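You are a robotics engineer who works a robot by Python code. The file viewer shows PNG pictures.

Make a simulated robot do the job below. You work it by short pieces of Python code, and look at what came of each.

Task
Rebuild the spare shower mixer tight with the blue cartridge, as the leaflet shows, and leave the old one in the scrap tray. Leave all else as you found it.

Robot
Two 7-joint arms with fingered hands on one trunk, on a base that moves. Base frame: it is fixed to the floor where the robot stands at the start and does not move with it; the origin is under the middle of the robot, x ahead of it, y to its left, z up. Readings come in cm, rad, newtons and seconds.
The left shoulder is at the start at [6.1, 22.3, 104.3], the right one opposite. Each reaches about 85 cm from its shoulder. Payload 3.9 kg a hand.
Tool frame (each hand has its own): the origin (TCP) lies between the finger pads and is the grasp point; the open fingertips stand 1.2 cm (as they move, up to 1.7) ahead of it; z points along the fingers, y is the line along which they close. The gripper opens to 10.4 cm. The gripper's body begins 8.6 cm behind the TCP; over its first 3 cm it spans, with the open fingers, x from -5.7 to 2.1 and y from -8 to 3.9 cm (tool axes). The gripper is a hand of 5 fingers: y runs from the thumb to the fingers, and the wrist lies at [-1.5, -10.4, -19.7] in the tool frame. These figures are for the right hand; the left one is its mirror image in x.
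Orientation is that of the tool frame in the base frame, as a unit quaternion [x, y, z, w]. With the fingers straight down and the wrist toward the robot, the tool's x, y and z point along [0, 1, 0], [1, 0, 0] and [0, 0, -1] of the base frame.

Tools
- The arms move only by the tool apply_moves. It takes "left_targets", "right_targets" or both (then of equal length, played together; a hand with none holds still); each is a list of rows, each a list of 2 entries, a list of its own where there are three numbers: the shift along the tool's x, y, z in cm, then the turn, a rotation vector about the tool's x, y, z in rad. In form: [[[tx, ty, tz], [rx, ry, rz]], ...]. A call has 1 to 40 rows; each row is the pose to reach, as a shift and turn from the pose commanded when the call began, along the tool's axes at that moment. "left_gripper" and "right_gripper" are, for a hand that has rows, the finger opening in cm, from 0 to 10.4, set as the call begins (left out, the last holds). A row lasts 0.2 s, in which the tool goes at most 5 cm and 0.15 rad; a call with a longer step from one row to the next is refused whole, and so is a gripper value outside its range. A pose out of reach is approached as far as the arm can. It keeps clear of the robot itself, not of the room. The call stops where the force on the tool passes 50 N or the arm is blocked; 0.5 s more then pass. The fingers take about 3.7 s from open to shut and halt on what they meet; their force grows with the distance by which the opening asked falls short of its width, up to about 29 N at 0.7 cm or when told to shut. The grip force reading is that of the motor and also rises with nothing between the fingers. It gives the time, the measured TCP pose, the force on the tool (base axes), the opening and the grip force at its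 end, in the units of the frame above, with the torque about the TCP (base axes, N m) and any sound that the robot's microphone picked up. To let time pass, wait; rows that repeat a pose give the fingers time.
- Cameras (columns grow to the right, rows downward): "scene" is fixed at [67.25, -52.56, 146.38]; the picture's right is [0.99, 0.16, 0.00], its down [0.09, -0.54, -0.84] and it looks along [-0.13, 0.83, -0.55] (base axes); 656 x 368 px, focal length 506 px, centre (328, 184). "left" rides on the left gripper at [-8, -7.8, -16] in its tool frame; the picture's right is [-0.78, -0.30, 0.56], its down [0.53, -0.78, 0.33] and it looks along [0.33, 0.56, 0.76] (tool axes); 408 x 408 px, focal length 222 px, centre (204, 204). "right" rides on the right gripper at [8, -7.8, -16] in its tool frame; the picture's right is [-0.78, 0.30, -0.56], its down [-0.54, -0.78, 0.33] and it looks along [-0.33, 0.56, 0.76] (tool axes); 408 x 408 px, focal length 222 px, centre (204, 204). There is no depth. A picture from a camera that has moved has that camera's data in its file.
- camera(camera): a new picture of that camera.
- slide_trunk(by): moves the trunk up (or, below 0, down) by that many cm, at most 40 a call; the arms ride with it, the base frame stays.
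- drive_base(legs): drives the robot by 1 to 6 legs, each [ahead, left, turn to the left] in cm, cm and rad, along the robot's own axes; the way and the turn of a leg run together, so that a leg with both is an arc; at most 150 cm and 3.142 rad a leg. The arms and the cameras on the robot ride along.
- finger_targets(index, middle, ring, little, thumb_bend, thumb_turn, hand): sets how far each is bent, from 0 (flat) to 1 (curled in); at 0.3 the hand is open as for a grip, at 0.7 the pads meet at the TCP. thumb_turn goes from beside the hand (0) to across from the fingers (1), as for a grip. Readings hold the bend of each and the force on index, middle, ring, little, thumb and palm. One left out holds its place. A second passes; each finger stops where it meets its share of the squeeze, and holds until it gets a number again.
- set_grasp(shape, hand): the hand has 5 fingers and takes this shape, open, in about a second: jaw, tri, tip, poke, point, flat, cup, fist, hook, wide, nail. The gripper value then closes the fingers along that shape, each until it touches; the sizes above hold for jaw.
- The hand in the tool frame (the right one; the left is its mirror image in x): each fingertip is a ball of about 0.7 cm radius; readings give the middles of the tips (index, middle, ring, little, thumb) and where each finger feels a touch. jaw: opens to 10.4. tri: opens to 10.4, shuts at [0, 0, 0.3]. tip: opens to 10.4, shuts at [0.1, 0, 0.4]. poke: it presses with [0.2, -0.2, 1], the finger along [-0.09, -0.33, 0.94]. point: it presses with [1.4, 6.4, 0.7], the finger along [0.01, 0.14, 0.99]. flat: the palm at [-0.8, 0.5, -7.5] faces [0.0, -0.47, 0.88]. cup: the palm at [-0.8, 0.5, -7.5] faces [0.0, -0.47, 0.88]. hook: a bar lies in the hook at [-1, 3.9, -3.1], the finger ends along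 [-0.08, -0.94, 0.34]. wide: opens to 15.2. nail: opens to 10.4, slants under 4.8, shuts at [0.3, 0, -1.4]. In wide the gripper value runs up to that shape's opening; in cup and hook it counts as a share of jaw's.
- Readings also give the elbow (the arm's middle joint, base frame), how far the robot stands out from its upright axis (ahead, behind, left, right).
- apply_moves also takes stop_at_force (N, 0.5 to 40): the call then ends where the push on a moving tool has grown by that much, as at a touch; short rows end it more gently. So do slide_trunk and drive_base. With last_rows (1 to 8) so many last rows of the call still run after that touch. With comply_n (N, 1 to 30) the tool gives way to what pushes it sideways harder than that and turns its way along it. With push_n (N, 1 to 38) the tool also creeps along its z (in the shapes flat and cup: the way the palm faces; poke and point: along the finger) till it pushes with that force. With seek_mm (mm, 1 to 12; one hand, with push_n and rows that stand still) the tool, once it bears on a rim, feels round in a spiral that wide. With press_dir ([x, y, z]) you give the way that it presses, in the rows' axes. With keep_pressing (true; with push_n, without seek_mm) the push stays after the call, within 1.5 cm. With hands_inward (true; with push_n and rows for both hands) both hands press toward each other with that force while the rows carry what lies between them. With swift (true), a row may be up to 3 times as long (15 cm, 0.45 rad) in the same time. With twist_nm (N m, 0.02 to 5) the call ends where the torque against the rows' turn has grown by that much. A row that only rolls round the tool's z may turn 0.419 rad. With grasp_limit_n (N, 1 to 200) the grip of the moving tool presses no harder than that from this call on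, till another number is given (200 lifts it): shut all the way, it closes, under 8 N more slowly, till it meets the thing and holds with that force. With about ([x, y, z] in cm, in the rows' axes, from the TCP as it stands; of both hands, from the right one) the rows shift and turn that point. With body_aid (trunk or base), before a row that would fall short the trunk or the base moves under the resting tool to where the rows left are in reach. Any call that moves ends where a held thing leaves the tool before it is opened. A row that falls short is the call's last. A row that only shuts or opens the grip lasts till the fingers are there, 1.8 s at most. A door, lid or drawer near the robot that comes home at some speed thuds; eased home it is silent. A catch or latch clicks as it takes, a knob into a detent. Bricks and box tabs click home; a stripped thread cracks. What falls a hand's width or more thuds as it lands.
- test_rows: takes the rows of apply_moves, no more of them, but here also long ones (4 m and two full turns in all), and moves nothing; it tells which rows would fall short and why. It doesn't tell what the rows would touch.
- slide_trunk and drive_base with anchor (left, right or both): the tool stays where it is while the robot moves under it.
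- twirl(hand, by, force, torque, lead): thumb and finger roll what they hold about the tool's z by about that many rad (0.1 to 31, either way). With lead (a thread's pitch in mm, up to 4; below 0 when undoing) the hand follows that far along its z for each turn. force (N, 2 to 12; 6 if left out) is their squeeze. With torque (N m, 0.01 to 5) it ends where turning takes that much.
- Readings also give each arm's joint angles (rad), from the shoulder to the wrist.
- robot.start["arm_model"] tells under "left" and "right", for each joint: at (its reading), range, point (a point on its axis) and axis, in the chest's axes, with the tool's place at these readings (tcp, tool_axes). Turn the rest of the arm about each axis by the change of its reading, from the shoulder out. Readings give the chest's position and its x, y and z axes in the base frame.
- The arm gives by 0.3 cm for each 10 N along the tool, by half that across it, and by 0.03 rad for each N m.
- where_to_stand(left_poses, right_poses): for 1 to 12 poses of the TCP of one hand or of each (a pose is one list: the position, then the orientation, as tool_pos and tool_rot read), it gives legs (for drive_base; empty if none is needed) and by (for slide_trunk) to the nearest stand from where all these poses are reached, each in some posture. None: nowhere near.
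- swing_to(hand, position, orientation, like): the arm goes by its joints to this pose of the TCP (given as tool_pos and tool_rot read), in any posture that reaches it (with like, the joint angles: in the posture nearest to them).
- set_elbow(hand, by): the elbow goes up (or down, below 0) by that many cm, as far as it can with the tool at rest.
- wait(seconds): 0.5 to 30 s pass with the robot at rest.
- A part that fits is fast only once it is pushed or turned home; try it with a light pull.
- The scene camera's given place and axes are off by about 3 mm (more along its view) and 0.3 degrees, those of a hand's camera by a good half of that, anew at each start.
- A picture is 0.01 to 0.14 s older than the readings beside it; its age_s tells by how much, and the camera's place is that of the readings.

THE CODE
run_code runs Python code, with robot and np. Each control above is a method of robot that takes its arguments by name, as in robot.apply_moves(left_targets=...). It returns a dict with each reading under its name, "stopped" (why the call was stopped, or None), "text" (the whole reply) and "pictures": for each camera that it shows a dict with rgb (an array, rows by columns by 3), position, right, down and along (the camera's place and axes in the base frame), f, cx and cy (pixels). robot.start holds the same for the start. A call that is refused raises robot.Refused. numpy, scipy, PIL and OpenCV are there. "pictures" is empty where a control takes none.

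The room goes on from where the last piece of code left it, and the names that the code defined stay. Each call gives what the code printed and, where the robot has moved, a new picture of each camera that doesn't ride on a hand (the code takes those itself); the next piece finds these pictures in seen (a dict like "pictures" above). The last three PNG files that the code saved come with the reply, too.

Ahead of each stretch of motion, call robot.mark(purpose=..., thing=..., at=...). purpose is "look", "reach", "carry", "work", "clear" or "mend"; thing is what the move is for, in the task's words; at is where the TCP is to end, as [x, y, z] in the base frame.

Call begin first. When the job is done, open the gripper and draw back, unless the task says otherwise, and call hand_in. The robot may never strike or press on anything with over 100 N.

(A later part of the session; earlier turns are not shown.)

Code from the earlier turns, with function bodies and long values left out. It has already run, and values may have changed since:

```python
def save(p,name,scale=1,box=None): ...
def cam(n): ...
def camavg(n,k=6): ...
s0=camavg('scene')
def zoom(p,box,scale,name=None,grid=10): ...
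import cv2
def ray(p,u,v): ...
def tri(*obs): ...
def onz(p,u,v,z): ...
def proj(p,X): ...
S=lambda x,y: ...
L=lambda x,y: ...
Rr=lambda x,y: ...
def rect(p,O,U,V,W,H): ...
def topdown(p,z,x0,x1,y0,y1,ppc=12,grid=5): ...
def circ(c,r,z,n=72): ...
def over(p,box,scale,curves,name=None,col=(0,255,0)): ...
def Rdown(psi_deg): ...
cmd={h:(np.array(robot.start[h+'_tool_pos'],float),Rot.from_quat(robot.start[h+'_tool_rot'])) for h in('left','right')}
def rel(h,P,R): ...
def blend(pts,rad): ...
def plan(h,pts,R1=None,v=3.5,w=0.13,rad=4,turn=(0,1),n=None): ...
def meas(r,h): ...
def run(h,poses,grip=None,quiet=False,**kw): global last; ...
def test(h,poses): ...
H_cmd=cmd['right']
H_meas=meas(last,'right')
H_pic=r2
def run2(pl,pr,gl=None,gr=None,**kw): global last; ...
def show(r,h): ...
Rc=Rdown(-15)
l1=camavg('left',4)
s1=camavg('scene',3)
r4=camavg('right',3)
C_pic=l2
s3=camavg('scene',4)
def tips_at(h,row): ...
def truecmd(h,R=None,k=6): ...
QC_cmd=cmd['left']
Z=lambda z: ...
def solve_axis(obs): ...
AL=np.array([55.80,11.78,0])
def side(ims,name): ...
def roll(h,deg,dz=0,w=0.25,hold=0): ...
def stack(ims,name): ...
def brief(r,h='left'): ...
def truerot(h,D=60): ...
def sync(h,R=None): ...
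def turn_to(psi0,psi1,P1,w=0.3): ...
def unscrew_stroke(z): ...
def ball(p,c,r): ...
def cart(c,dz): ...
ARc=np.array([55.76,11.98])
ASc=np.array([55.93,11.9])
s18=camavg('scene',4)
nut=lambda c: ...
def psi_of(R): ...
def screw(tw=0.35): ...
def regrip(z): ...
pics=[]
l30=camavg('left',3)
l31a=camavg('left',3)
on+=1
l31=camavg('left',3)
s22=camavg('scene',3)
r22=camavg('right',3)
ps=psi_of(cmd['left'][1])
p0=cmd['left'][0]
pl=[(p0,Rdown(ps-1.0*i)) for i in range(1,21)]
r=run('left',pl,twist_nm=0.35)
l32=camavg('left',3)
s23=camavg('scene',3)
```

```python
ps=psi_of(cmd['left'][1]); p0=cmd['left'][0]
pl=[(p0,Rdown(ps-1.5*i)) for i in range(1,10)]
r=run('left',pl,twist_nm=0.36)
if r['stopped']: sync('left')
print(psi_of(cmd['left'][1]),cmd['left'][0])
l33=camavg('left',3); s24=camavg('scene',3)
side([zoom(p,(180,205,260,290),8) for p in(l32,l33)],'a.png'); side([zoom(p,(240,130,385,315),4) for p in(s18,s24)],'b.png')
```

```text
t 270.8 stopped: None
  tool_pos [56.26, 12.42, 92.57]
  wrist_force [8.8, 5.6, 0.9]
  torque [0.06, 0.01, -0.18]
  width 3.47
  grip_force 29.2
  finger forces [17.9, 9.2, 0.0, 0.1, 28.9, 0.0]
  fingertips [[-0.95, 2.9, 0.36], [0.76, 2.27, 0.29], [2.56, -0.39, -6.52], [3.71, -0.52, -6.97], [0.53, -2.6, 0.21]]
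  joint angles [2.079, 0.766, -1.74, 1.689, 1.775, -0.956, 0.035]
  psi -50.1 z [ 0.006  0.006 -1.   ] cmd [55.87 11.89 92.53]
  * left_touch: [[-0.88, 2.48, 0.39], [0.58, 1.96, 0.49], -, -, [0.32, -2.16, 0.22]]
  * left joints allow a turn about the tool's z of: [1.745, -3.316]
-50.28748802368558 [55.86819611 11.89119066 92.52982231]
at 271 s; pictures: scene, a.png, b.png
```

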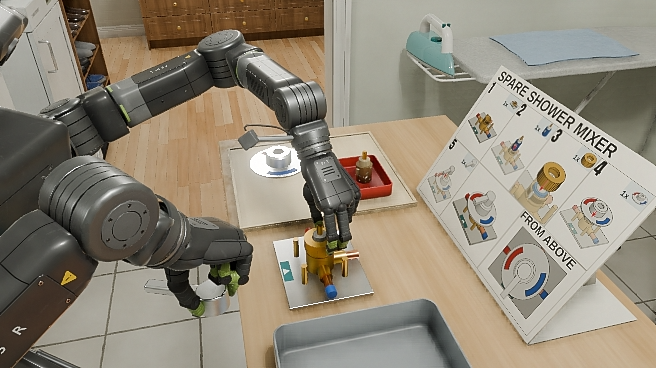

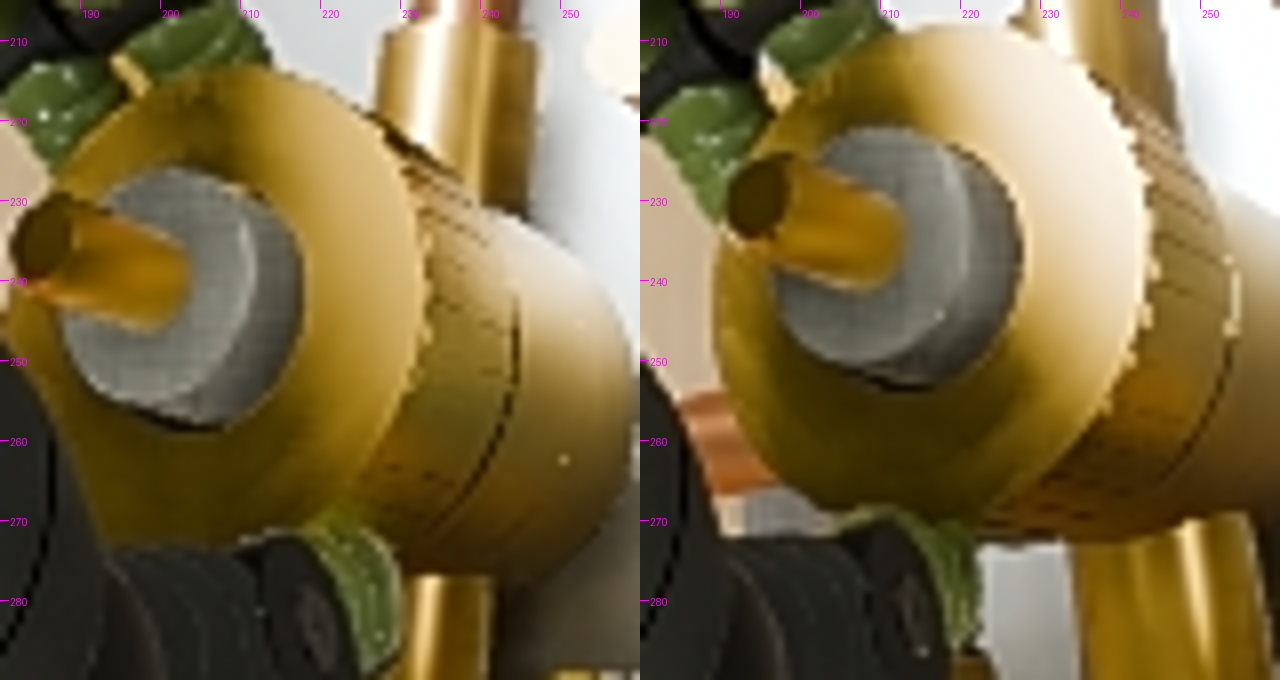

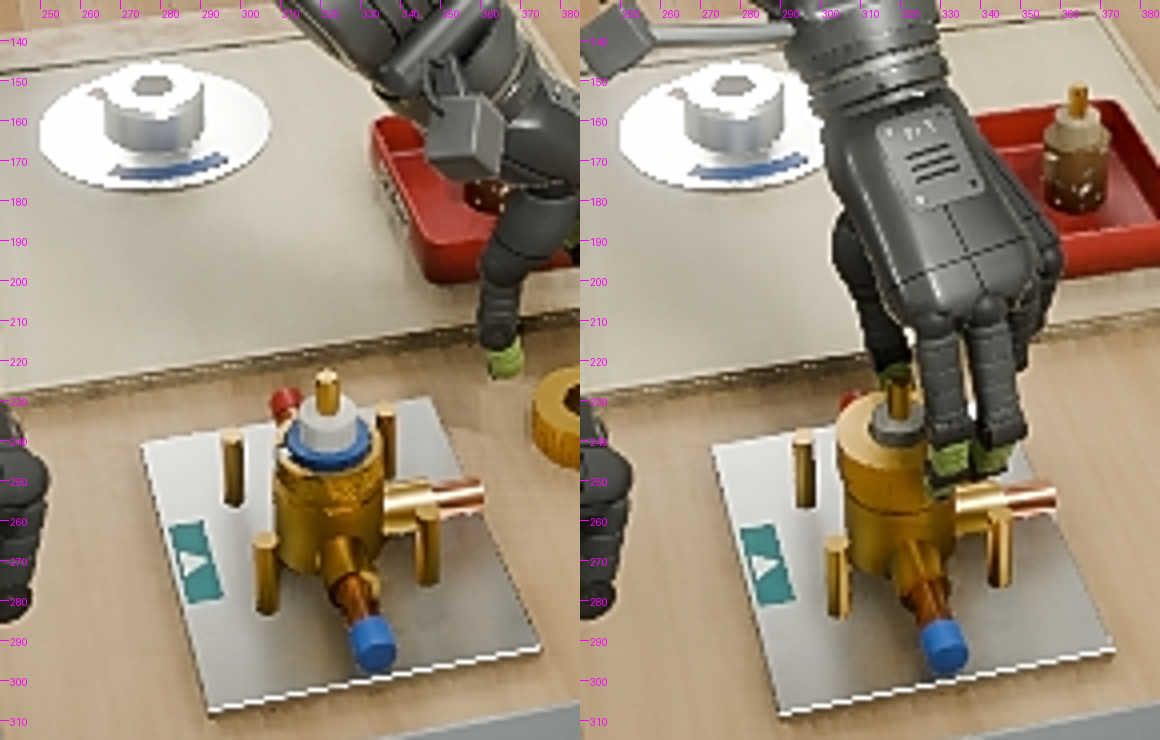

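```python
robot.mark(purpose='mend',thing='brass nut: regrip after the fingers slipped',at=list(AL+Z(92.5)))
r=run('left',[cmd['left']],grip=6.6,quiet=True); brief(r)
if r['left_width']<6: r=run('left',[cmd['left']]*2,quiet=True); brief(r)
l34=camavg('left',4); s25=camavg('scene',5); r25=camavg('right',4)
side([zoom(p,(170,200,260,290),7) for p in(l31a,l34)],'a.png'); side([zoom(p,(265,200,385,315),6) for p in(s22,s25)],'b.png'); side([zoom(p,(135,95,235,190),7) for p in(r22,r25)],'c.png')
# plate shift from the scene camera
def td(p,z=86.7): return np.array(topdown(p,z,43,69,-2,25,ppc=20,grid=0))
def plate_shift(pa,pb,boxes):
    A=cv2.cvtColor(td(pa),cv2.COLOR_RGB2GRAY).astype(np.float32); B=cv2.cvtColor(td(pb),cv2.COLOR_RGB2GRAY).astype(np.float32)
    P=[];Q=[]
    for (x,y) in boxes:
        u=int((25-y)*20);v=int((69-x)*20); T=A[v-28:v+28,u-28:u+28]; W=B[v-46:v+46,u-46:u+46]
        m=cv2.matchTemplate(W,T,cv2.TM_CCOEFF_NORMED); j,i=np.unravel_index(m.argmax(),m.shape)
        P.append((x,y));Q.append((x-(j-18)/20,y-(i-18)/20)); print((x,y),np.round(np.subtract(Q[-1],P[-1]),2),round(float(m.max()),3))
    P=np.array(P)-ASc;Q=np.array(Q)-ASc
    M=np.vstack([[[1,0,-p[1]],[0,1,p[0]]] for p in P]); x=np.linalg.lstsq(M,(Q-P).ravel(),rcond=None)[0]
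    print('shift',x[:2].round(2),'turn deg',round(np.degrees(x[2]),2)); return x
PB=[(52.9,1.4),(65.5,6.8),(46.4,16.7),(50.6,9.5)]
x=plate_shift(s3,s25,PB)
```

```text
t 273.3 None pos [56.26, 12.21, 92.5] cmd [55.87 11.89 92.53] psi -50.4 F [2.02, 3.66, 0.52] T [0.0, -0.02, 0.02] w 6.56 g 0.0 []
(52.9, 1.4) [-0.4 -0.5] 0.92
(65.5, 6.8) [-0.4 -0.3] 0.94
(46.4, 16.7) [-0.65 -0.6 ] 0.921
(50.6, 9.5) [-0.55 -0.55] 0.965
shift [-0.55 -0.45] turn deg 0.95
at 273 s; pictures: scene, a.png, b.png, c.png
```

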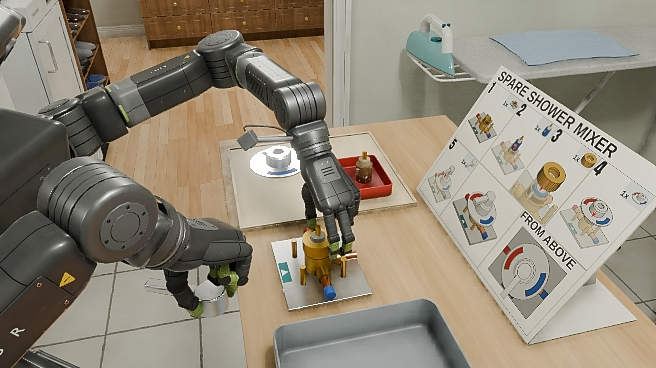

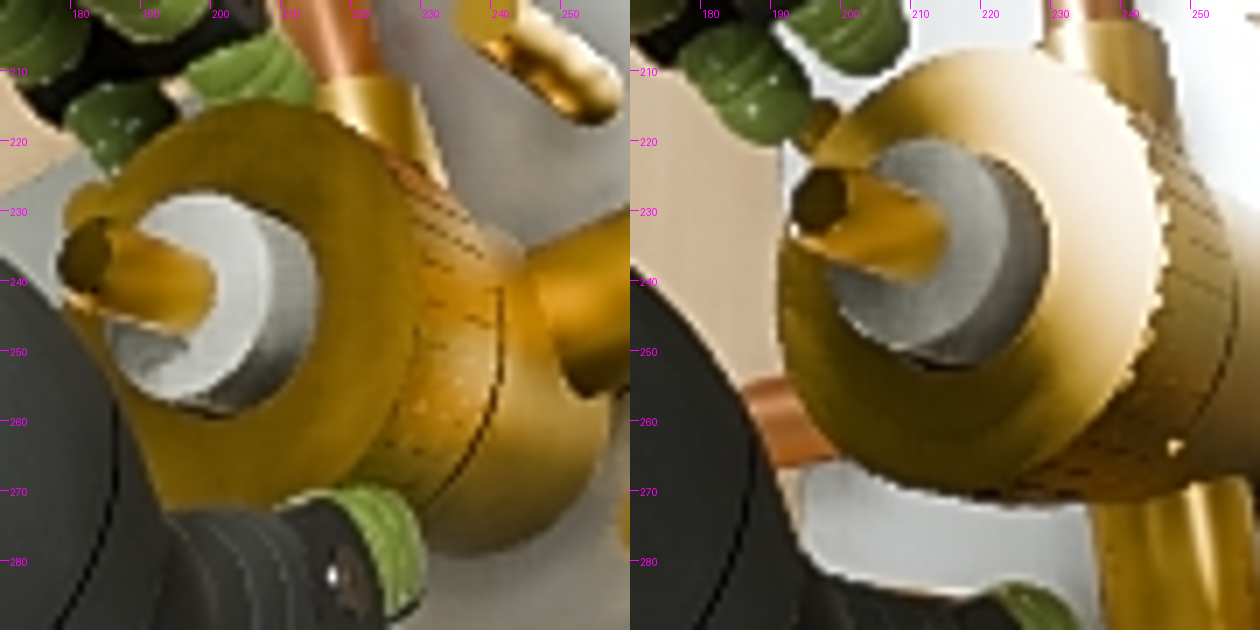

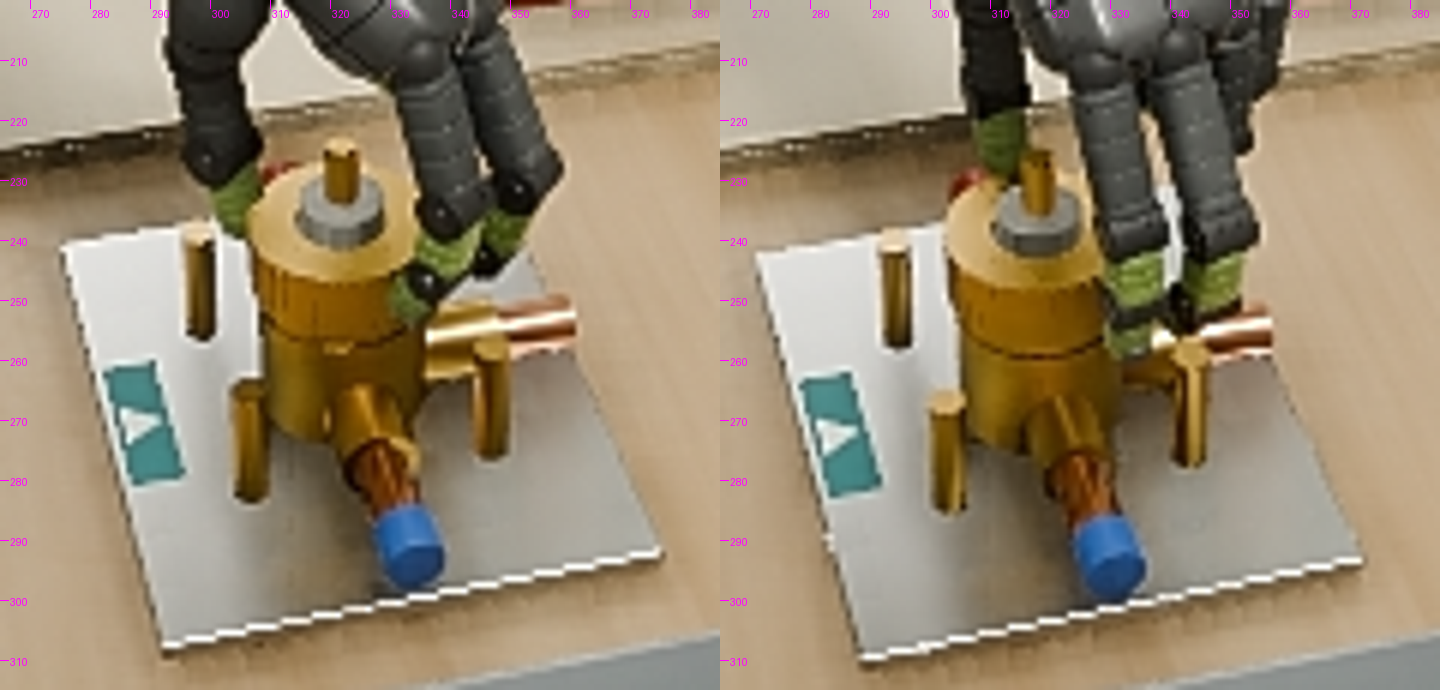

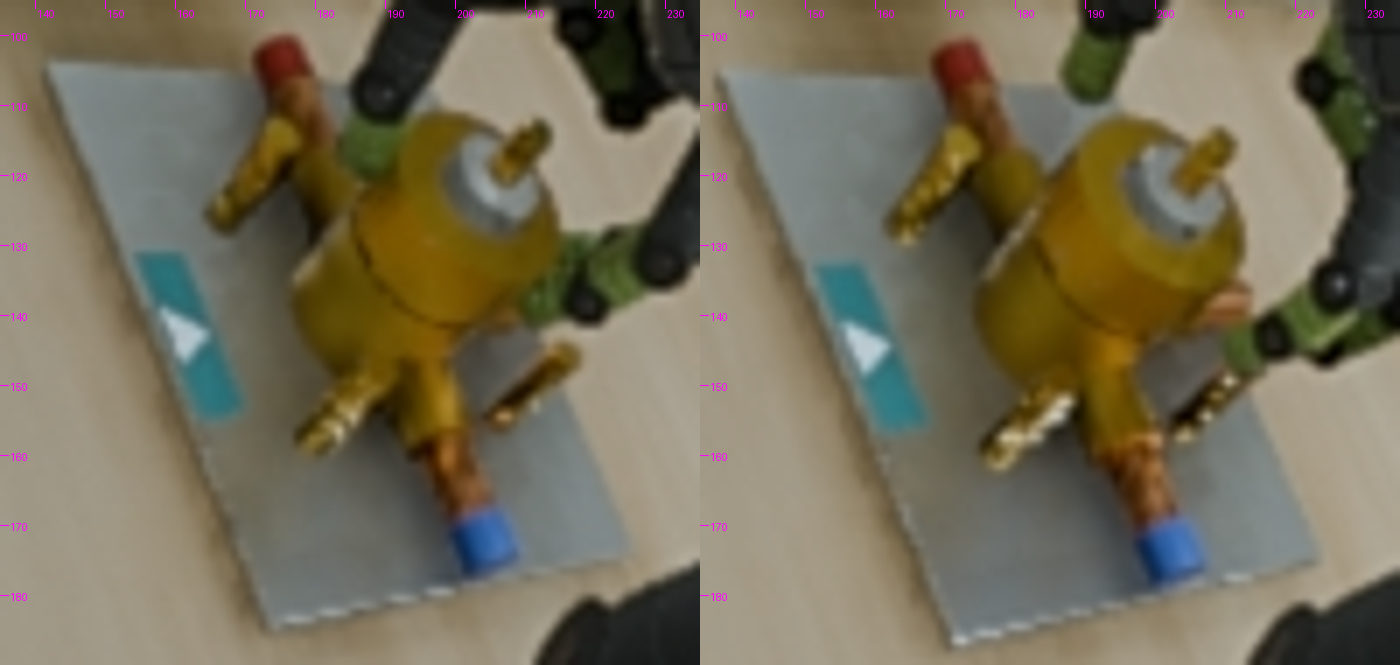

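```python
sync('left'); print(cmd['left'][0],psi_of(cmd['left'][1]))
AL0=AL.copy(); AL=AL0+[-0.55,-0.45,0]
robot.mark(purpose='mend',thing='brass nut: regrip and check it is tight',at=list(AL+Z(92.45)))
p0=cmd['left'][0]
pl=[(p0+(AL+Z(92.45)-p0)*f,Rdown(a)) for f,a in((.5,-46),(.9,-38),(1,-30),(1,-22),(1,-14),(1,-10))]
r=run('left',pl,quiet=True); brief(r)
l35=camavg('left',3)
r=run('left',[cmd['left']]*2,grip=0)
l36=camavg('left',3); s26=camavg('scene',4)
side([zoom(p,(170,200,260,290),5) for p in(l31a,l35,l36)],'a.png')
```

```text
[55.86610663 11.88177017 92.54254483] -50.28796447050031
t 275.1 None pos [55.25, 11.43, 92.32] cmd [55.25 11.33 92.45] psi -10.0 F [-0.8, -0.5, 0.2] T [-0.03, -0.01, 0.02] w 6.55 g 0.1 []
t 277.0 stopped: None
  tool_pos [55.22, 11.44, 92.3]
  wrist_force [0.1, 0.7, -0.3]
  torque [0.0, -0.01, 0.04]
  width 3.78
  grip_force 28.8
  finger forces [14.8, 15.1, 0.0, 0.1, 29.1, 0.0]
  fingertips [[-0.92, 2.76, 0.4], [0.9, 2.8, 0.4], [2.42, -0.7, -6.22], [3.64, -0.69, -6.71], [-0.06, -3.05, 0.35]]
  joint angles [2.213, 0.674, -1.874, 1.885, 1.319, -1.122, 1.134]
  psi -10.0 z [ 0.004 -0.002 -1.   ] cmd [55.25 11.33 92.45]
  * left_mean force: [-0.1, 0.27, 0.19]
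  * left_touch: [[-0.9, 2.36, 0.36], [0.72, 2.49, 0.37], -, -, [0.04, -2.6, 0.28]]
  * left joints allow a turn about the tool's z of: [2.618, -2.618]
at 277 s; pictures: scene, a.png
```

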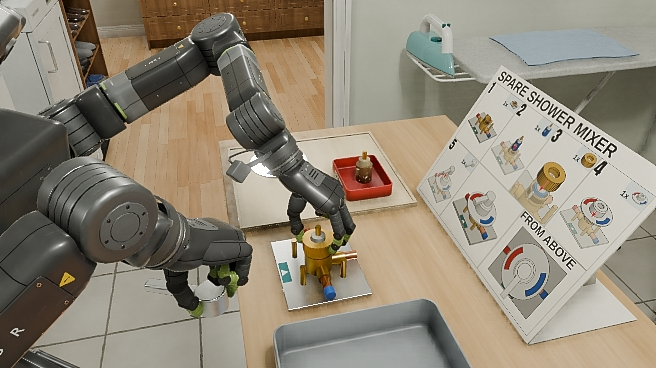

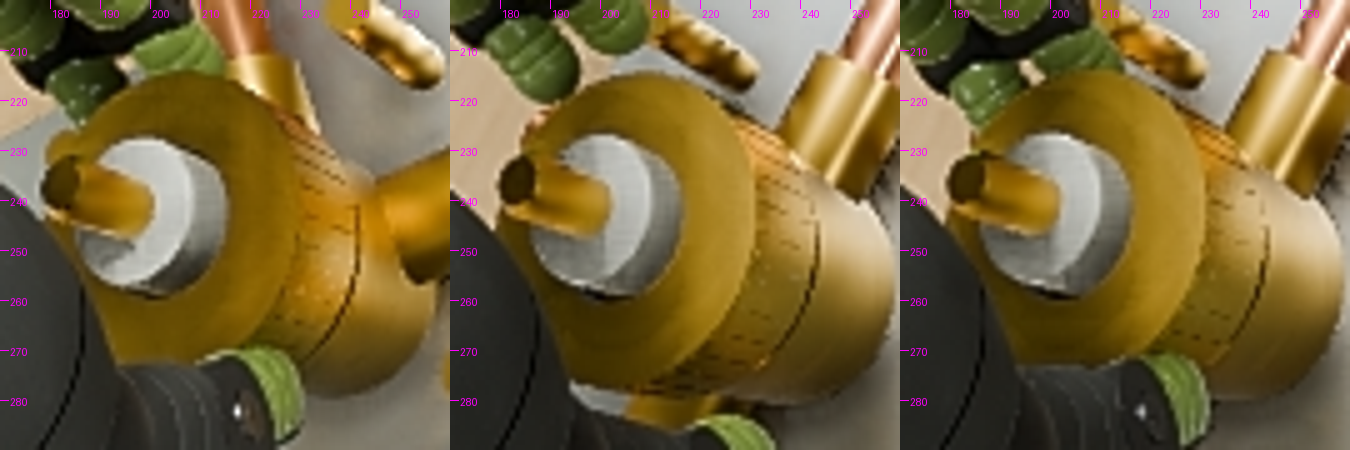

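```python
pl=[(AL+Z(92.45),Rdown(-10-1.5*i)) for i in range(1,25)]
r=run('left',pl,twist_nm=0.5)
if r['stopped']: sync('left')
print(psi_of(cmd['left'][1]),cmd['left'][0])
l37=camavg('left',3); s27=camavg('scene',4)
side([zoom(p,(180,205,260,290),8) for p in(l36,l37)],'a.png'); side([zoom(p,(295,215,345,275),11) for p in(s26,s27)],'b.png')
x=plate_shift(s3,s27,PB)
```

```text
t 279.5 stopped: stopped in row 8 (left hand): the torque grew by the amount asked; the commanded pose is now the measured one
  tool_pos [55.29, 11.43, 92.33]
  wrist_force [0.0, -0.8, 1.1]
  torque [-0.02, -0.07, 0.48]
  width 3.69
  grip_force 29.1
  finger forces [13.6, 16.4, 0.0, 0.0, 31.4, 0.1]
  fingertips [[-0.92, 2.76, 0.4], [0.86, 2.68, 0.38], [2.47, -0.39, -6.62], [3.67, -0.65, -7.04], [-0.19, -3.1, 0.29]]
  joint angles [2.196, 0.707, -1.866, 1.862, 1.386, -1.04, 0.925]
  psi -18.8 z [-0.003  0.    -1.   ] cmd [55.29 11.43 92.33]
  * left_touch: [[-0.88, 2.26, 0.39], [0.92, 2.21, 0.37], -, -, [-0.2, -2.7, 0.33]]
  * left joints allow a turn about the tool's z of: [2.443, -2.793]
  * stopped in row 8 (left hand): the torque grew by the amount asked; the commanded pose is now the measured one
-19.44374118359899 [55.38092983 11.39897312 92.42767893]
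(52.9, 1.4) [-0.4 -0.5] 0.936
(65.5, 6.8) [-0.4 -0.3] 0.94
(46.4, 16.7) [-0.65 -0.65] 0.892
(50.6, 9.5) [-0.55 -0.55] 0.967
shift [-0.56 -0.46] turn deg 1.02
at 280 s; pictures: scene, a.png, b.png
```

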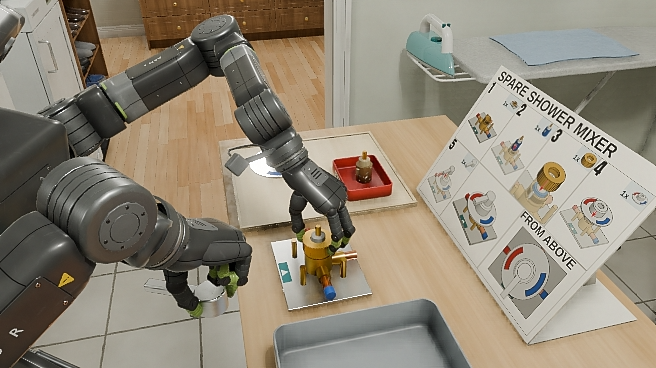

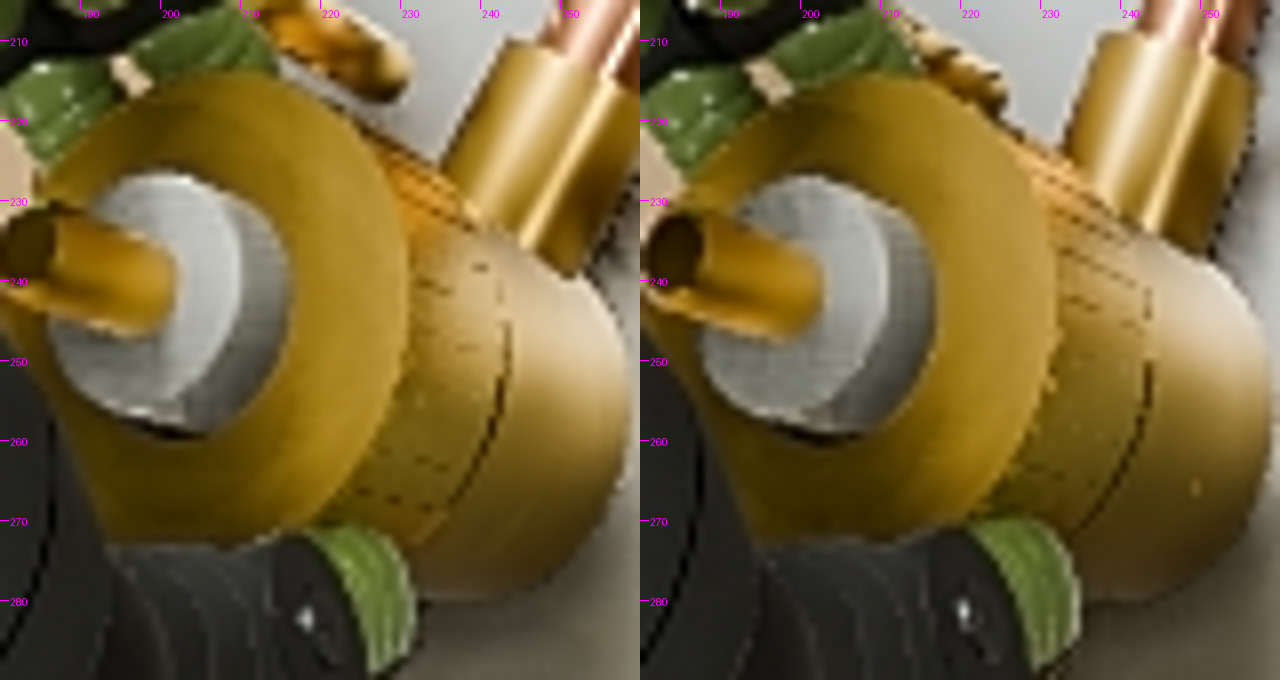

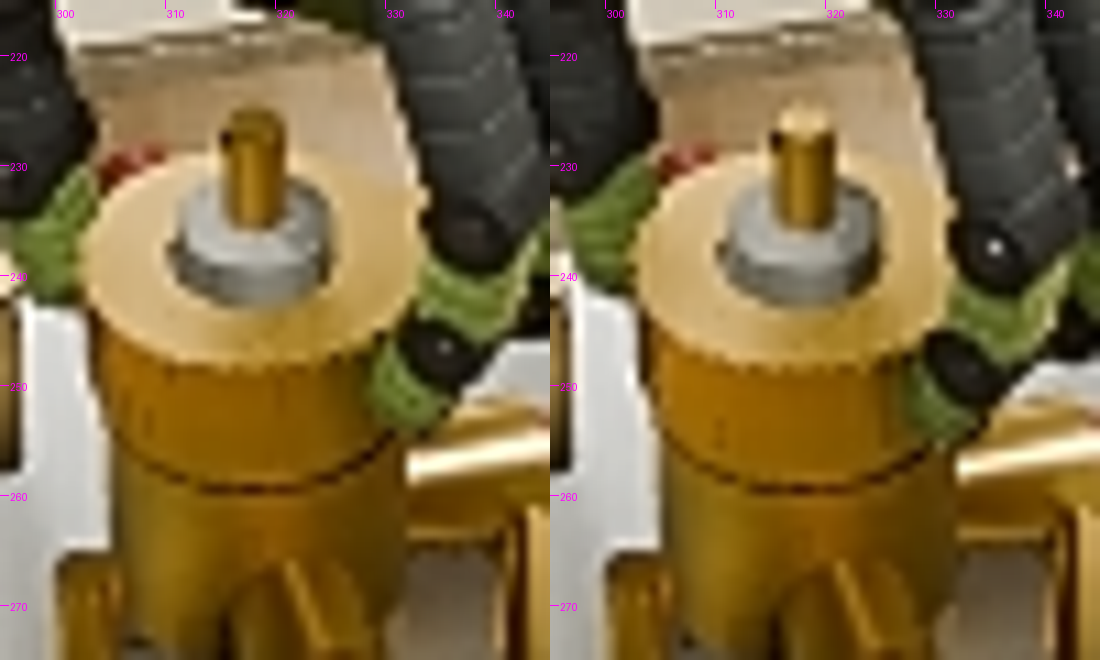

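```python
robot.mark(purpose='clear',thing='brass nut',at=list(AL+Z(100)))
r=run('left',[(AL+Z(92.45),Rdown(-17.5))],grip=7.4,quiet=True); brief(r)
if r['left_width']<5.6: r=run('left',[cmd['left']],grip=7.4,quiet=True); brief(r)
QCp=np.r_[QC_cmd[0][:2],0]
robot.mark(purpose='reach',thing='cover of the mixer',at=list(QC_cmd[0]))
r=run('left',plan('left',[AL+Z(101),QCp+Z(100),QCp+Z(93.8)],Rc,rad=[4,5]),grip=7.4,quiet=True); brief(r)
l38=camavg('left',4); s28=camavg('scene',4); r28=camavg('right',4)
side([zoom(p,(160,170,310,340),4) for p in(l1,l38)],'a.png'); side([zoom(p,(295,215,345,275),11) for p in(s3,s28)],'b.png')
x=plate_shift(s3,s28,PB)
```

```text
t 280.3 None pos [55.41, 11.21, 92.56] cmd [55.25 11.33 92.45] psi -17.6 F [0.4, -0.3, 0.3] T [-0.01, 0.02, -0.03] w 4.73 g 0.1 []
t 281.1 None pos [55.4, 11.22, 92.54] cmd [55.25 11.33 92.45] psi -17.7 F [0.11, 0.14, 0.17] T [0.0, 0.0, -0.02] w 7.53 g 0.0 []
t 285.8 None pos [40.23, 44.23, 93.73] cmd [40.15 44.09 93.8 ] psi -15.1 F [0.5, -0.4, -0.4] T [0.04, -0.01, 0.01] w 7.47 g 0.0 []
(52.9, 1.4) [-0.45 -0.5 ] 0.949
(65.5, 6.8) [-0.4 -0.3] 0.94
(46.4, 16.7) [-0.6  -0.65] 0.81
(50.6, 9.5) [-0.55 -0.55] 0.961
shift [-0.55 -0.47] turn deg 0.88
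at 286 s; pictures: scene, a.png, b.png
```

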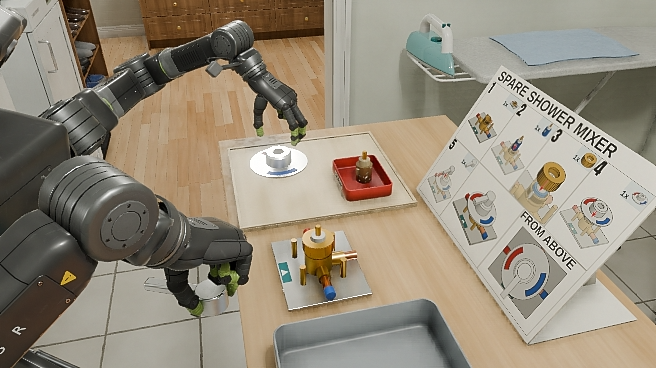

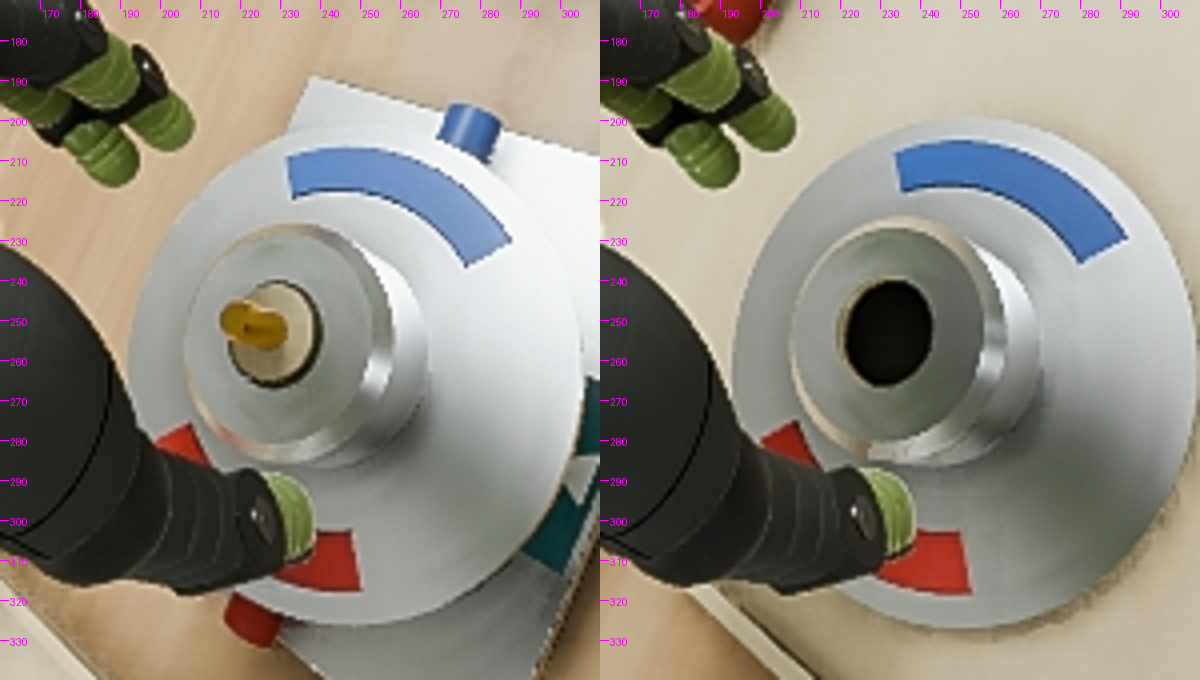

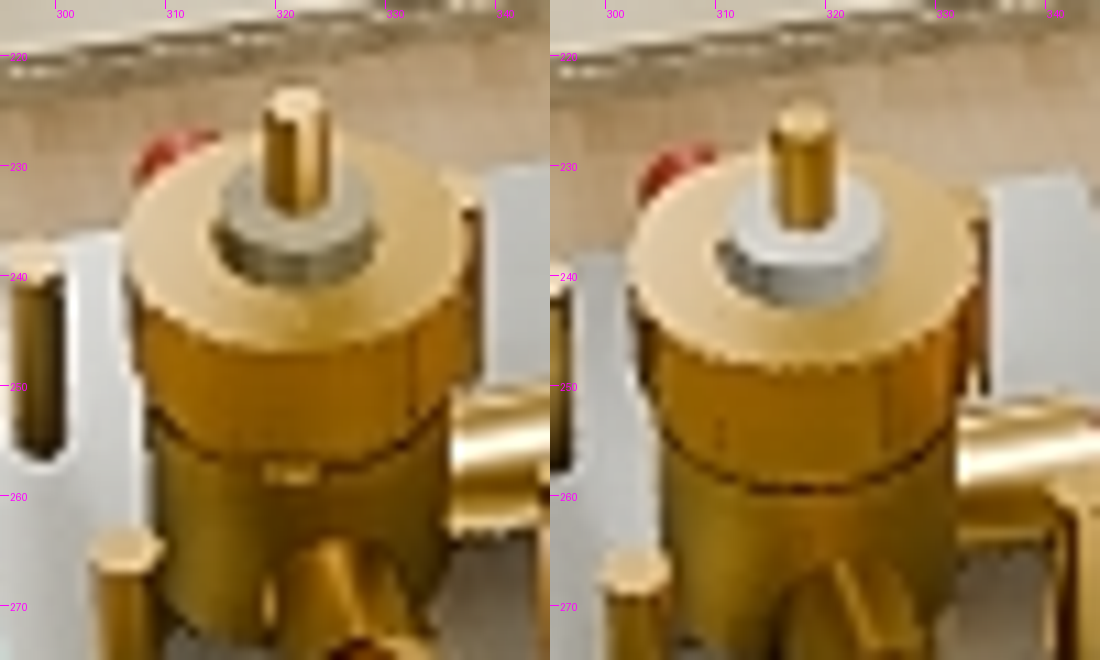

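```python
r=run('left',plan('left',[QCp+Z(88.68)],v=1.7),grip=7.0,quiet=True); brief(r)
r=run('left',[cmd['left']]*2,grip=0.0,quiet=True); brief(r)
l39=camavg('left',3)
Rc2=Rdown(-14)
if r['left_width']>4 and r['left_grip_force']>15:
    robot.mark(purpose='carry',thing='cover, onto the mixer',at=list(AL+Z(92.45)))
    r=run('left',plan('left',[QCp+Z(101),AL+Z(102),AL+Z(97.8)],Rc2,rad=[6,4]))
l40=camavg('left',4); s29=camavg('scene',4); r29=camavg('right',4)
side([zoom(p,(150,170,310,340),4) for p in(C_pic,l40)],'a.png')
SH=np.array([-.55,-.46]); dz=r['left_tool_pos'][2]-92.42
cov=lambda c,dz:[circ(c,1.25,93.5+dz),circ(c,2.9,90.98+dz),circ(c,6.6,90.98+dz)]
side([over(s1,(275,195,370,285),7,cov(ASc,0)),over(s29,(270,185,365,275),7,cov(ASc+SH,dz))],'b.png')
side([over(r4,(155,85,240,170),7,cov(ARc,0)),over(r29,(165,65,255,155),7,cov(ARc+SH,dz))],'c.png')
```

```text
t 287.1 None pos [40.06, 44.07, 88.64] cmd [40.15 44.09 88.68] psi -15.1 F [-0.6, -0.4, 0.9] T [-0.01, 0.03, 0.0] w 7.04 g 0.2 []
t 288.9 None pos [40.05, 44.08, 88.65] cmd [40.15 44.09 88.68] psi -15.1 F [0.14, 0.06, -0.1] T [0.03, 0.04, -0.05] w 4.47 g 28.9 []
t 293.9 stopped: None
  tool_pos [55.1, 11.32, 97.63]
  wrist_force [-0.4, 1.2, -1.6]
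  torque [-0.01, -0.02, 0.02]
  width 4.41
  grip_force 28.0
  finger forces [14.2, 15.0, 0.1, 0.0, 28.3, 0.0]
  fingertips [[-0.9, 3.18, 0.5], [0.73, 3.24, 0.39], [2.45, -0.45, -6.54], [3.76, -0.46, -7.1], [0.21, -3.41, 0.33]]
  joint angles [2.281, 0.679, -1.808, 1.822, 1.468, -1.164, 0.958]
  psi -14.0 z [ 0.002  0.001 -1.   ] cmd [55.25 11.33 97.8 ]
  * left_touch: [[-0.89, 2.86, 0.33], [0.71, 2.8, 0.35], -, -, [0.09, -2.99, 0.3]]
  * left joints allow a turn about the tool's z of: [2.269, -2.443]
at 294 s; pictures: scene, a.png, b.png, c.png
```

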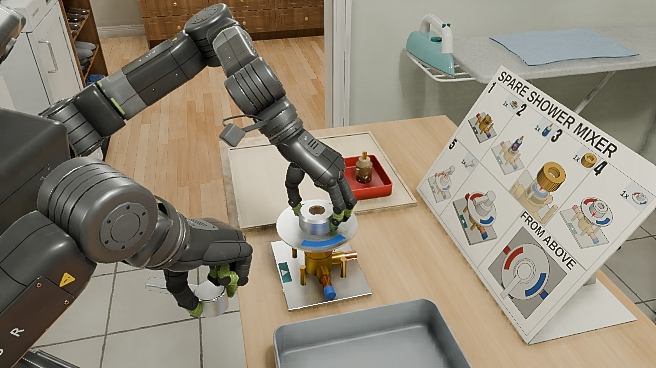

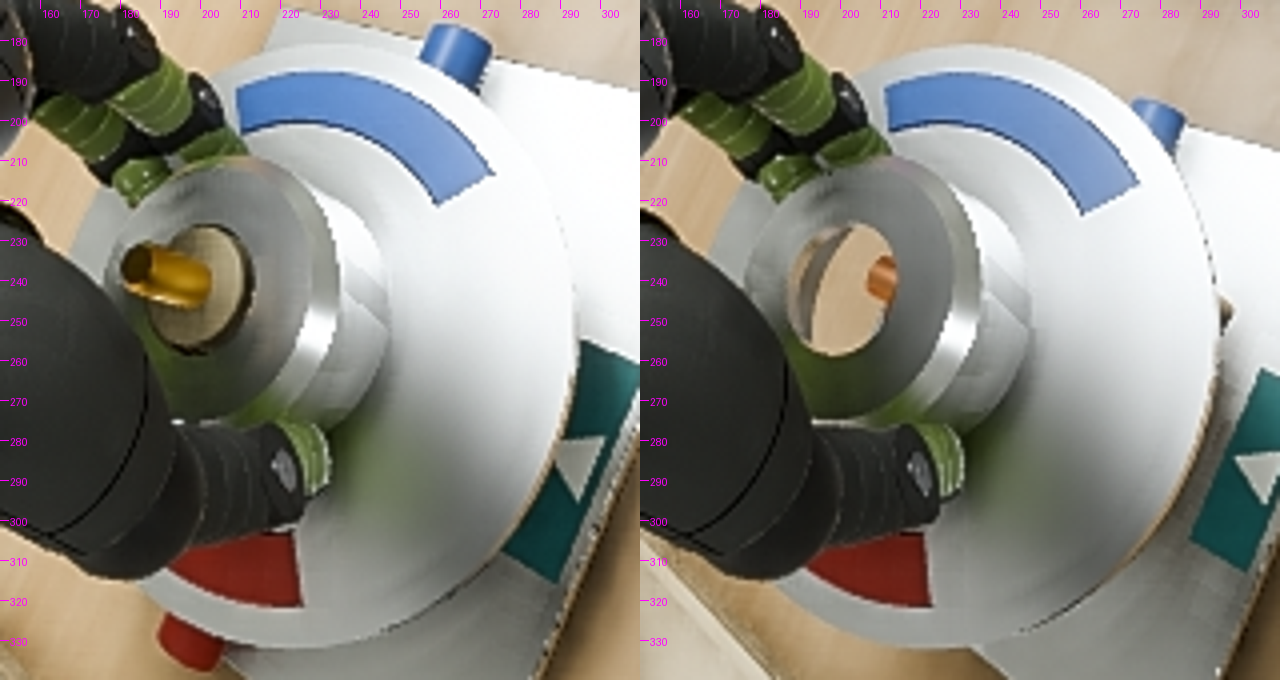

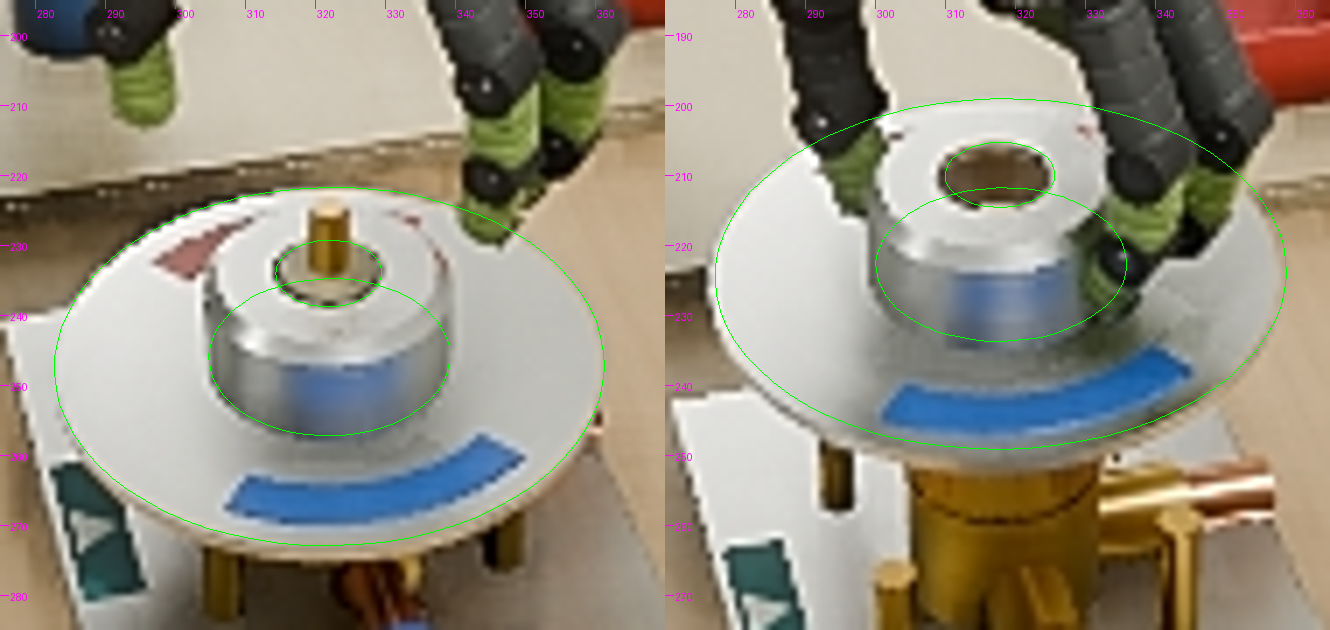

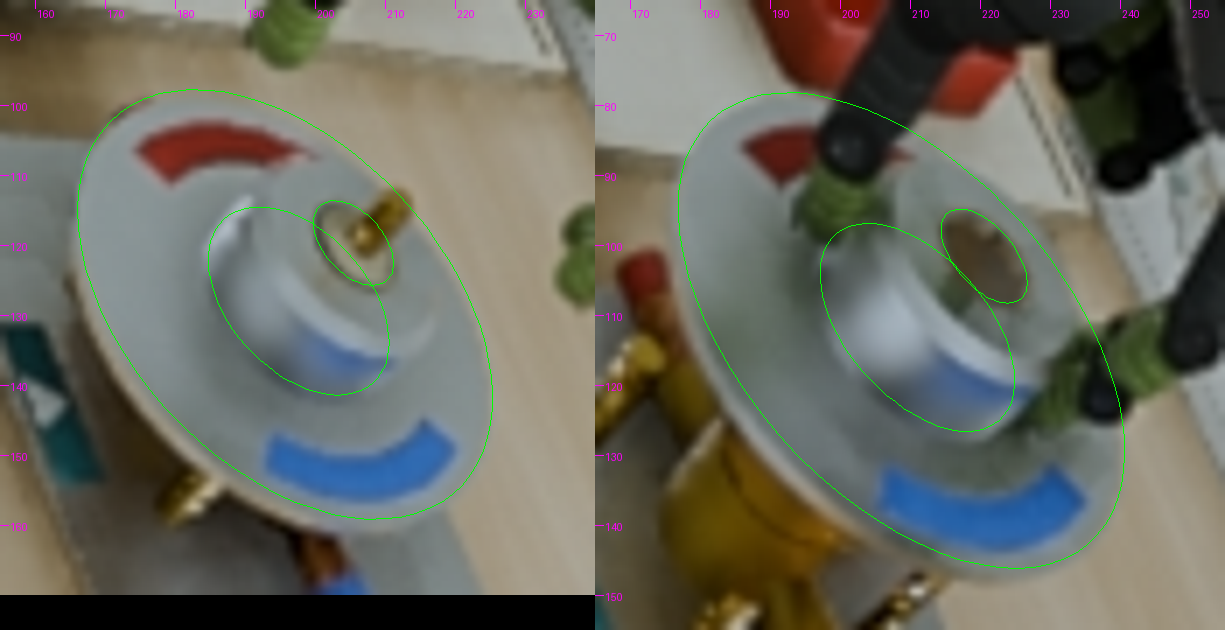

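```python
Rc2=Rdown(-12.3); AC=AL+[.1,.03,0]
pl=[(AC+Z(z),Rc2) for z in [97.4,96.9,96.4,95.9,95.4,95.0,94.7]+list(np.arange(94.4,91.8,-0.25))]
r=run('left',pl,stop_at_force=4)
if r['stopped']: sync('left',Rc2)
l41=camavg('left',4); s30=camavg('scene',4); r30=camavg('right',4)
side([zoom(p,(150,165,320,345),4) for p in(C_pic,l41)],'a.png')
side([over(s1,(275,195,370,285),7,cov(ASc,0)),over(s30,(271,197,366,287),7,cov(ASc+SH,0))],'b.png'); print(cmd['left'][0])
```

```text
t 297.9 stopped: stopped in row 18 (left hand): the force on the tool changed by as much as was asked; the commanded pose now lies on the row's line, as far along as the tool got
  tool_pos [55.32, 11.6, 92.53]
  wrist_force [-1.5, 2.5, -1.4]
  torque [-0.01, 0.03, 0.0]
  width 4.37
  grip_force 29.0
  finger forces [14.3, 14.1, 0.0, 0.1, 29.3, 0.0]
  fingertips [[-0.84, 3.15, 0.4], [0.87, 3.07, 0.38], [2.45, -0.45, -6.54], [3.76, -0.46, -7.1], [-0.15, -3.49, 0.28]]
  joint angles [2.211, 0.684, -1.869, 1.876, 1.344, -1.103, 1.068]
  psi -12.6 z [-0.001  0.002 -1.   ] cmd [55.32 11.6  92.53]
  * left_touch: [[-0.81, 2.79, 0.45], [0.74, 2.74, 0.4], -, -, [-0.22, -3.03, 0.33]]
  * left joints allow a turn about the tool's z of: [2.618, -2.618]
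  * heard: snap
  * stopped in row 18 (left hand): the force on the tool changed by as much as was asked; the commanded pose now lies on the row's line, as far along as the tool got
[55.3550259  11.36716588 92.58265526]
at 298 s; pictures: scene, a.png, b.png
```

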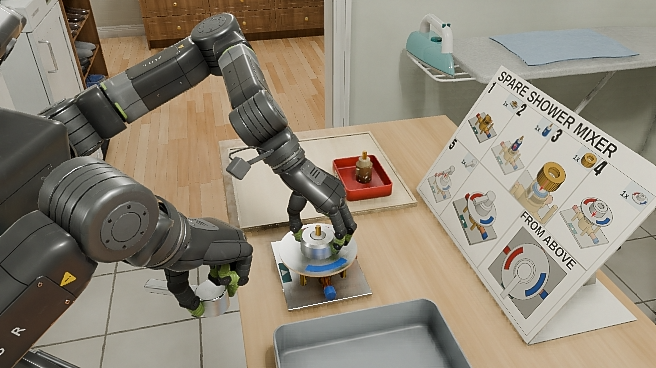

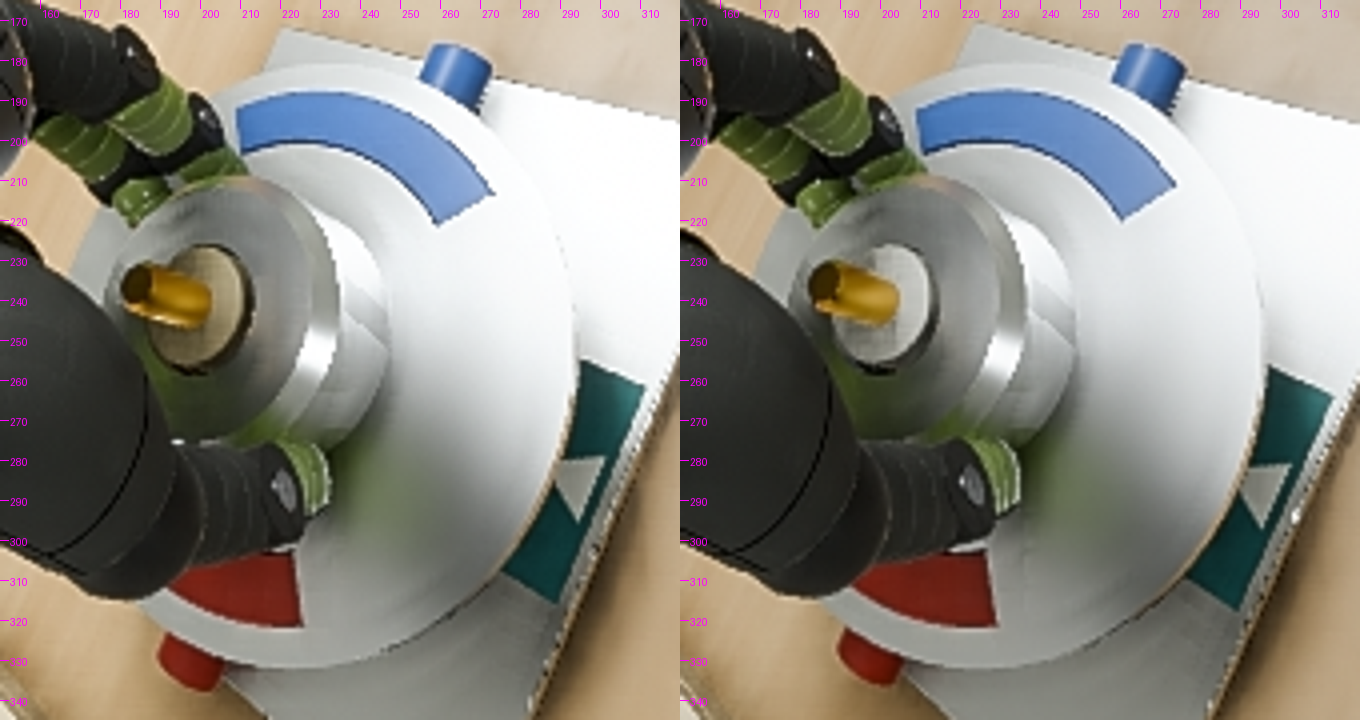

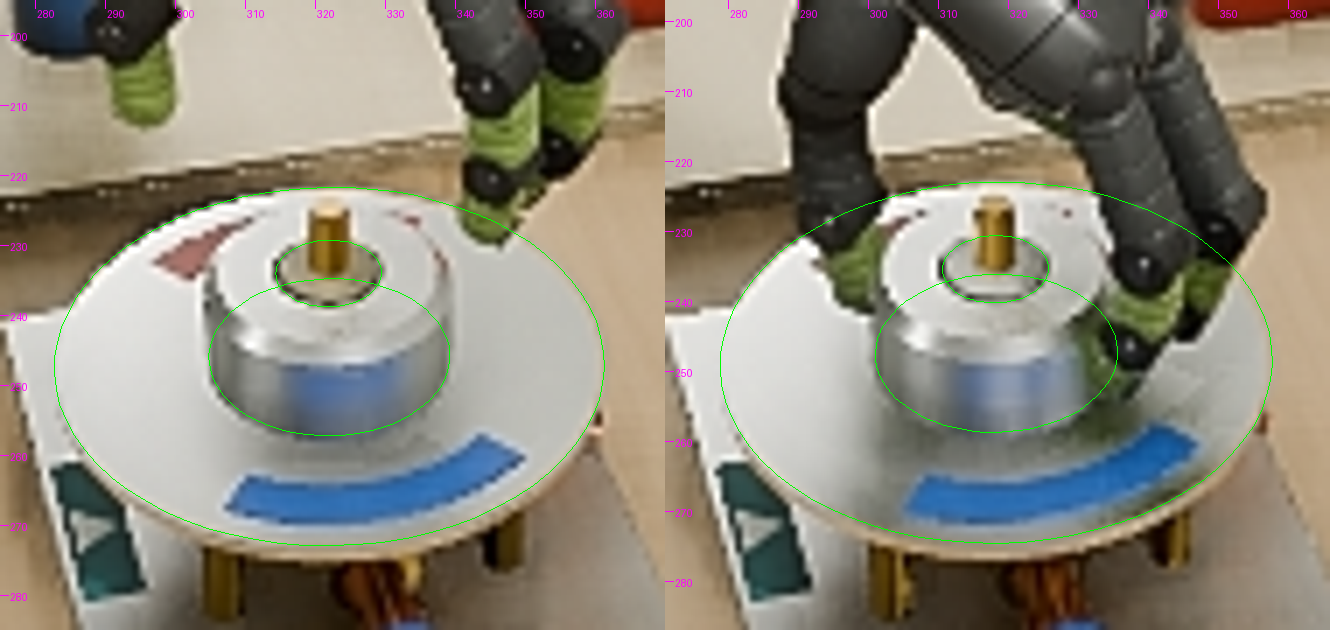

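```python
robot.mark(purpose='work',thing='check the cover with a light pull',at=list(cmd['left'][0]))
r=run('left',[cmd['left']]*5,push_n=3.2,press_dir=[0,0,-1]); sync('left',Rc2); print(cmd['left'][0])
s31=camavg('scene',4); r31=camavg('right',4)
x=plate_shift(s0,s31,[PB[0],PB[1],PB[2],PB[3]])
stack([zoom(p,(85,200,235,285),6) for p in(H_pic,r31)],'a.png')
sync('right',Rdown(65)); print(cmd['right'][0],H_meas[0],H_cmd[0])
```

```text
t 299.0 stopped: None
  tool_pos [55.31, 11.58, 92.57]
  wrist_force [-0.2, 2.4, -6.0]
  torque [-0.01, -0.01, 0.07]
  width 4.37
  grip_force 29.2
  finger forces [14.5, 14.3, 0.1, 0.0, 28.8, 0.1]
  fingertips [[-0.84, 3.15, 0.4], [0.87, 3.07, 0.38], [2.45, -0.45, -6.54], [3.76, -0.46, -7.1], [-0.14, -3.39, 0.28]]
  joint angles [2.211, 0.684, -1.868, 1.878, 1.342, -1.107, 1.072]
  psi -12.5 z [-0.001  0.002 -1.   ] cmd [55.31 11.58 92.57]
  * left_mean force: [-0.32, 2.32, -4.15]
  * left_touch: [[-0.9, 2.75, 0.41], [0.83, 2.72, 0.42], -, -, [-0.23, -3.02, 0.31]]
  * left joints allow a turn about the tool's z of: [2.618, -2.618]
[55.31751274 11.35727242 92.74141952]
(52.9, 1.4) [-0.4 -0.5] 0.95
(65.5, 6.8) [-0.4 -0.3] 0.934
(46.4, 16.7) [-0.7 -0.6] 0.85
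(50.6, 9.5) [-0.55 -0.55] 0.971
shift [-0.57 -0.45] turn deg 1.03
  rot diff [-0.0042 -0.0007  0.0008]
[ 46.79937647 -13.04362662 103.10380484] [55.7  11.72 95.4 ] [55.87 11.87 95.35]
at 299 s; pictures: scene, a.png
```

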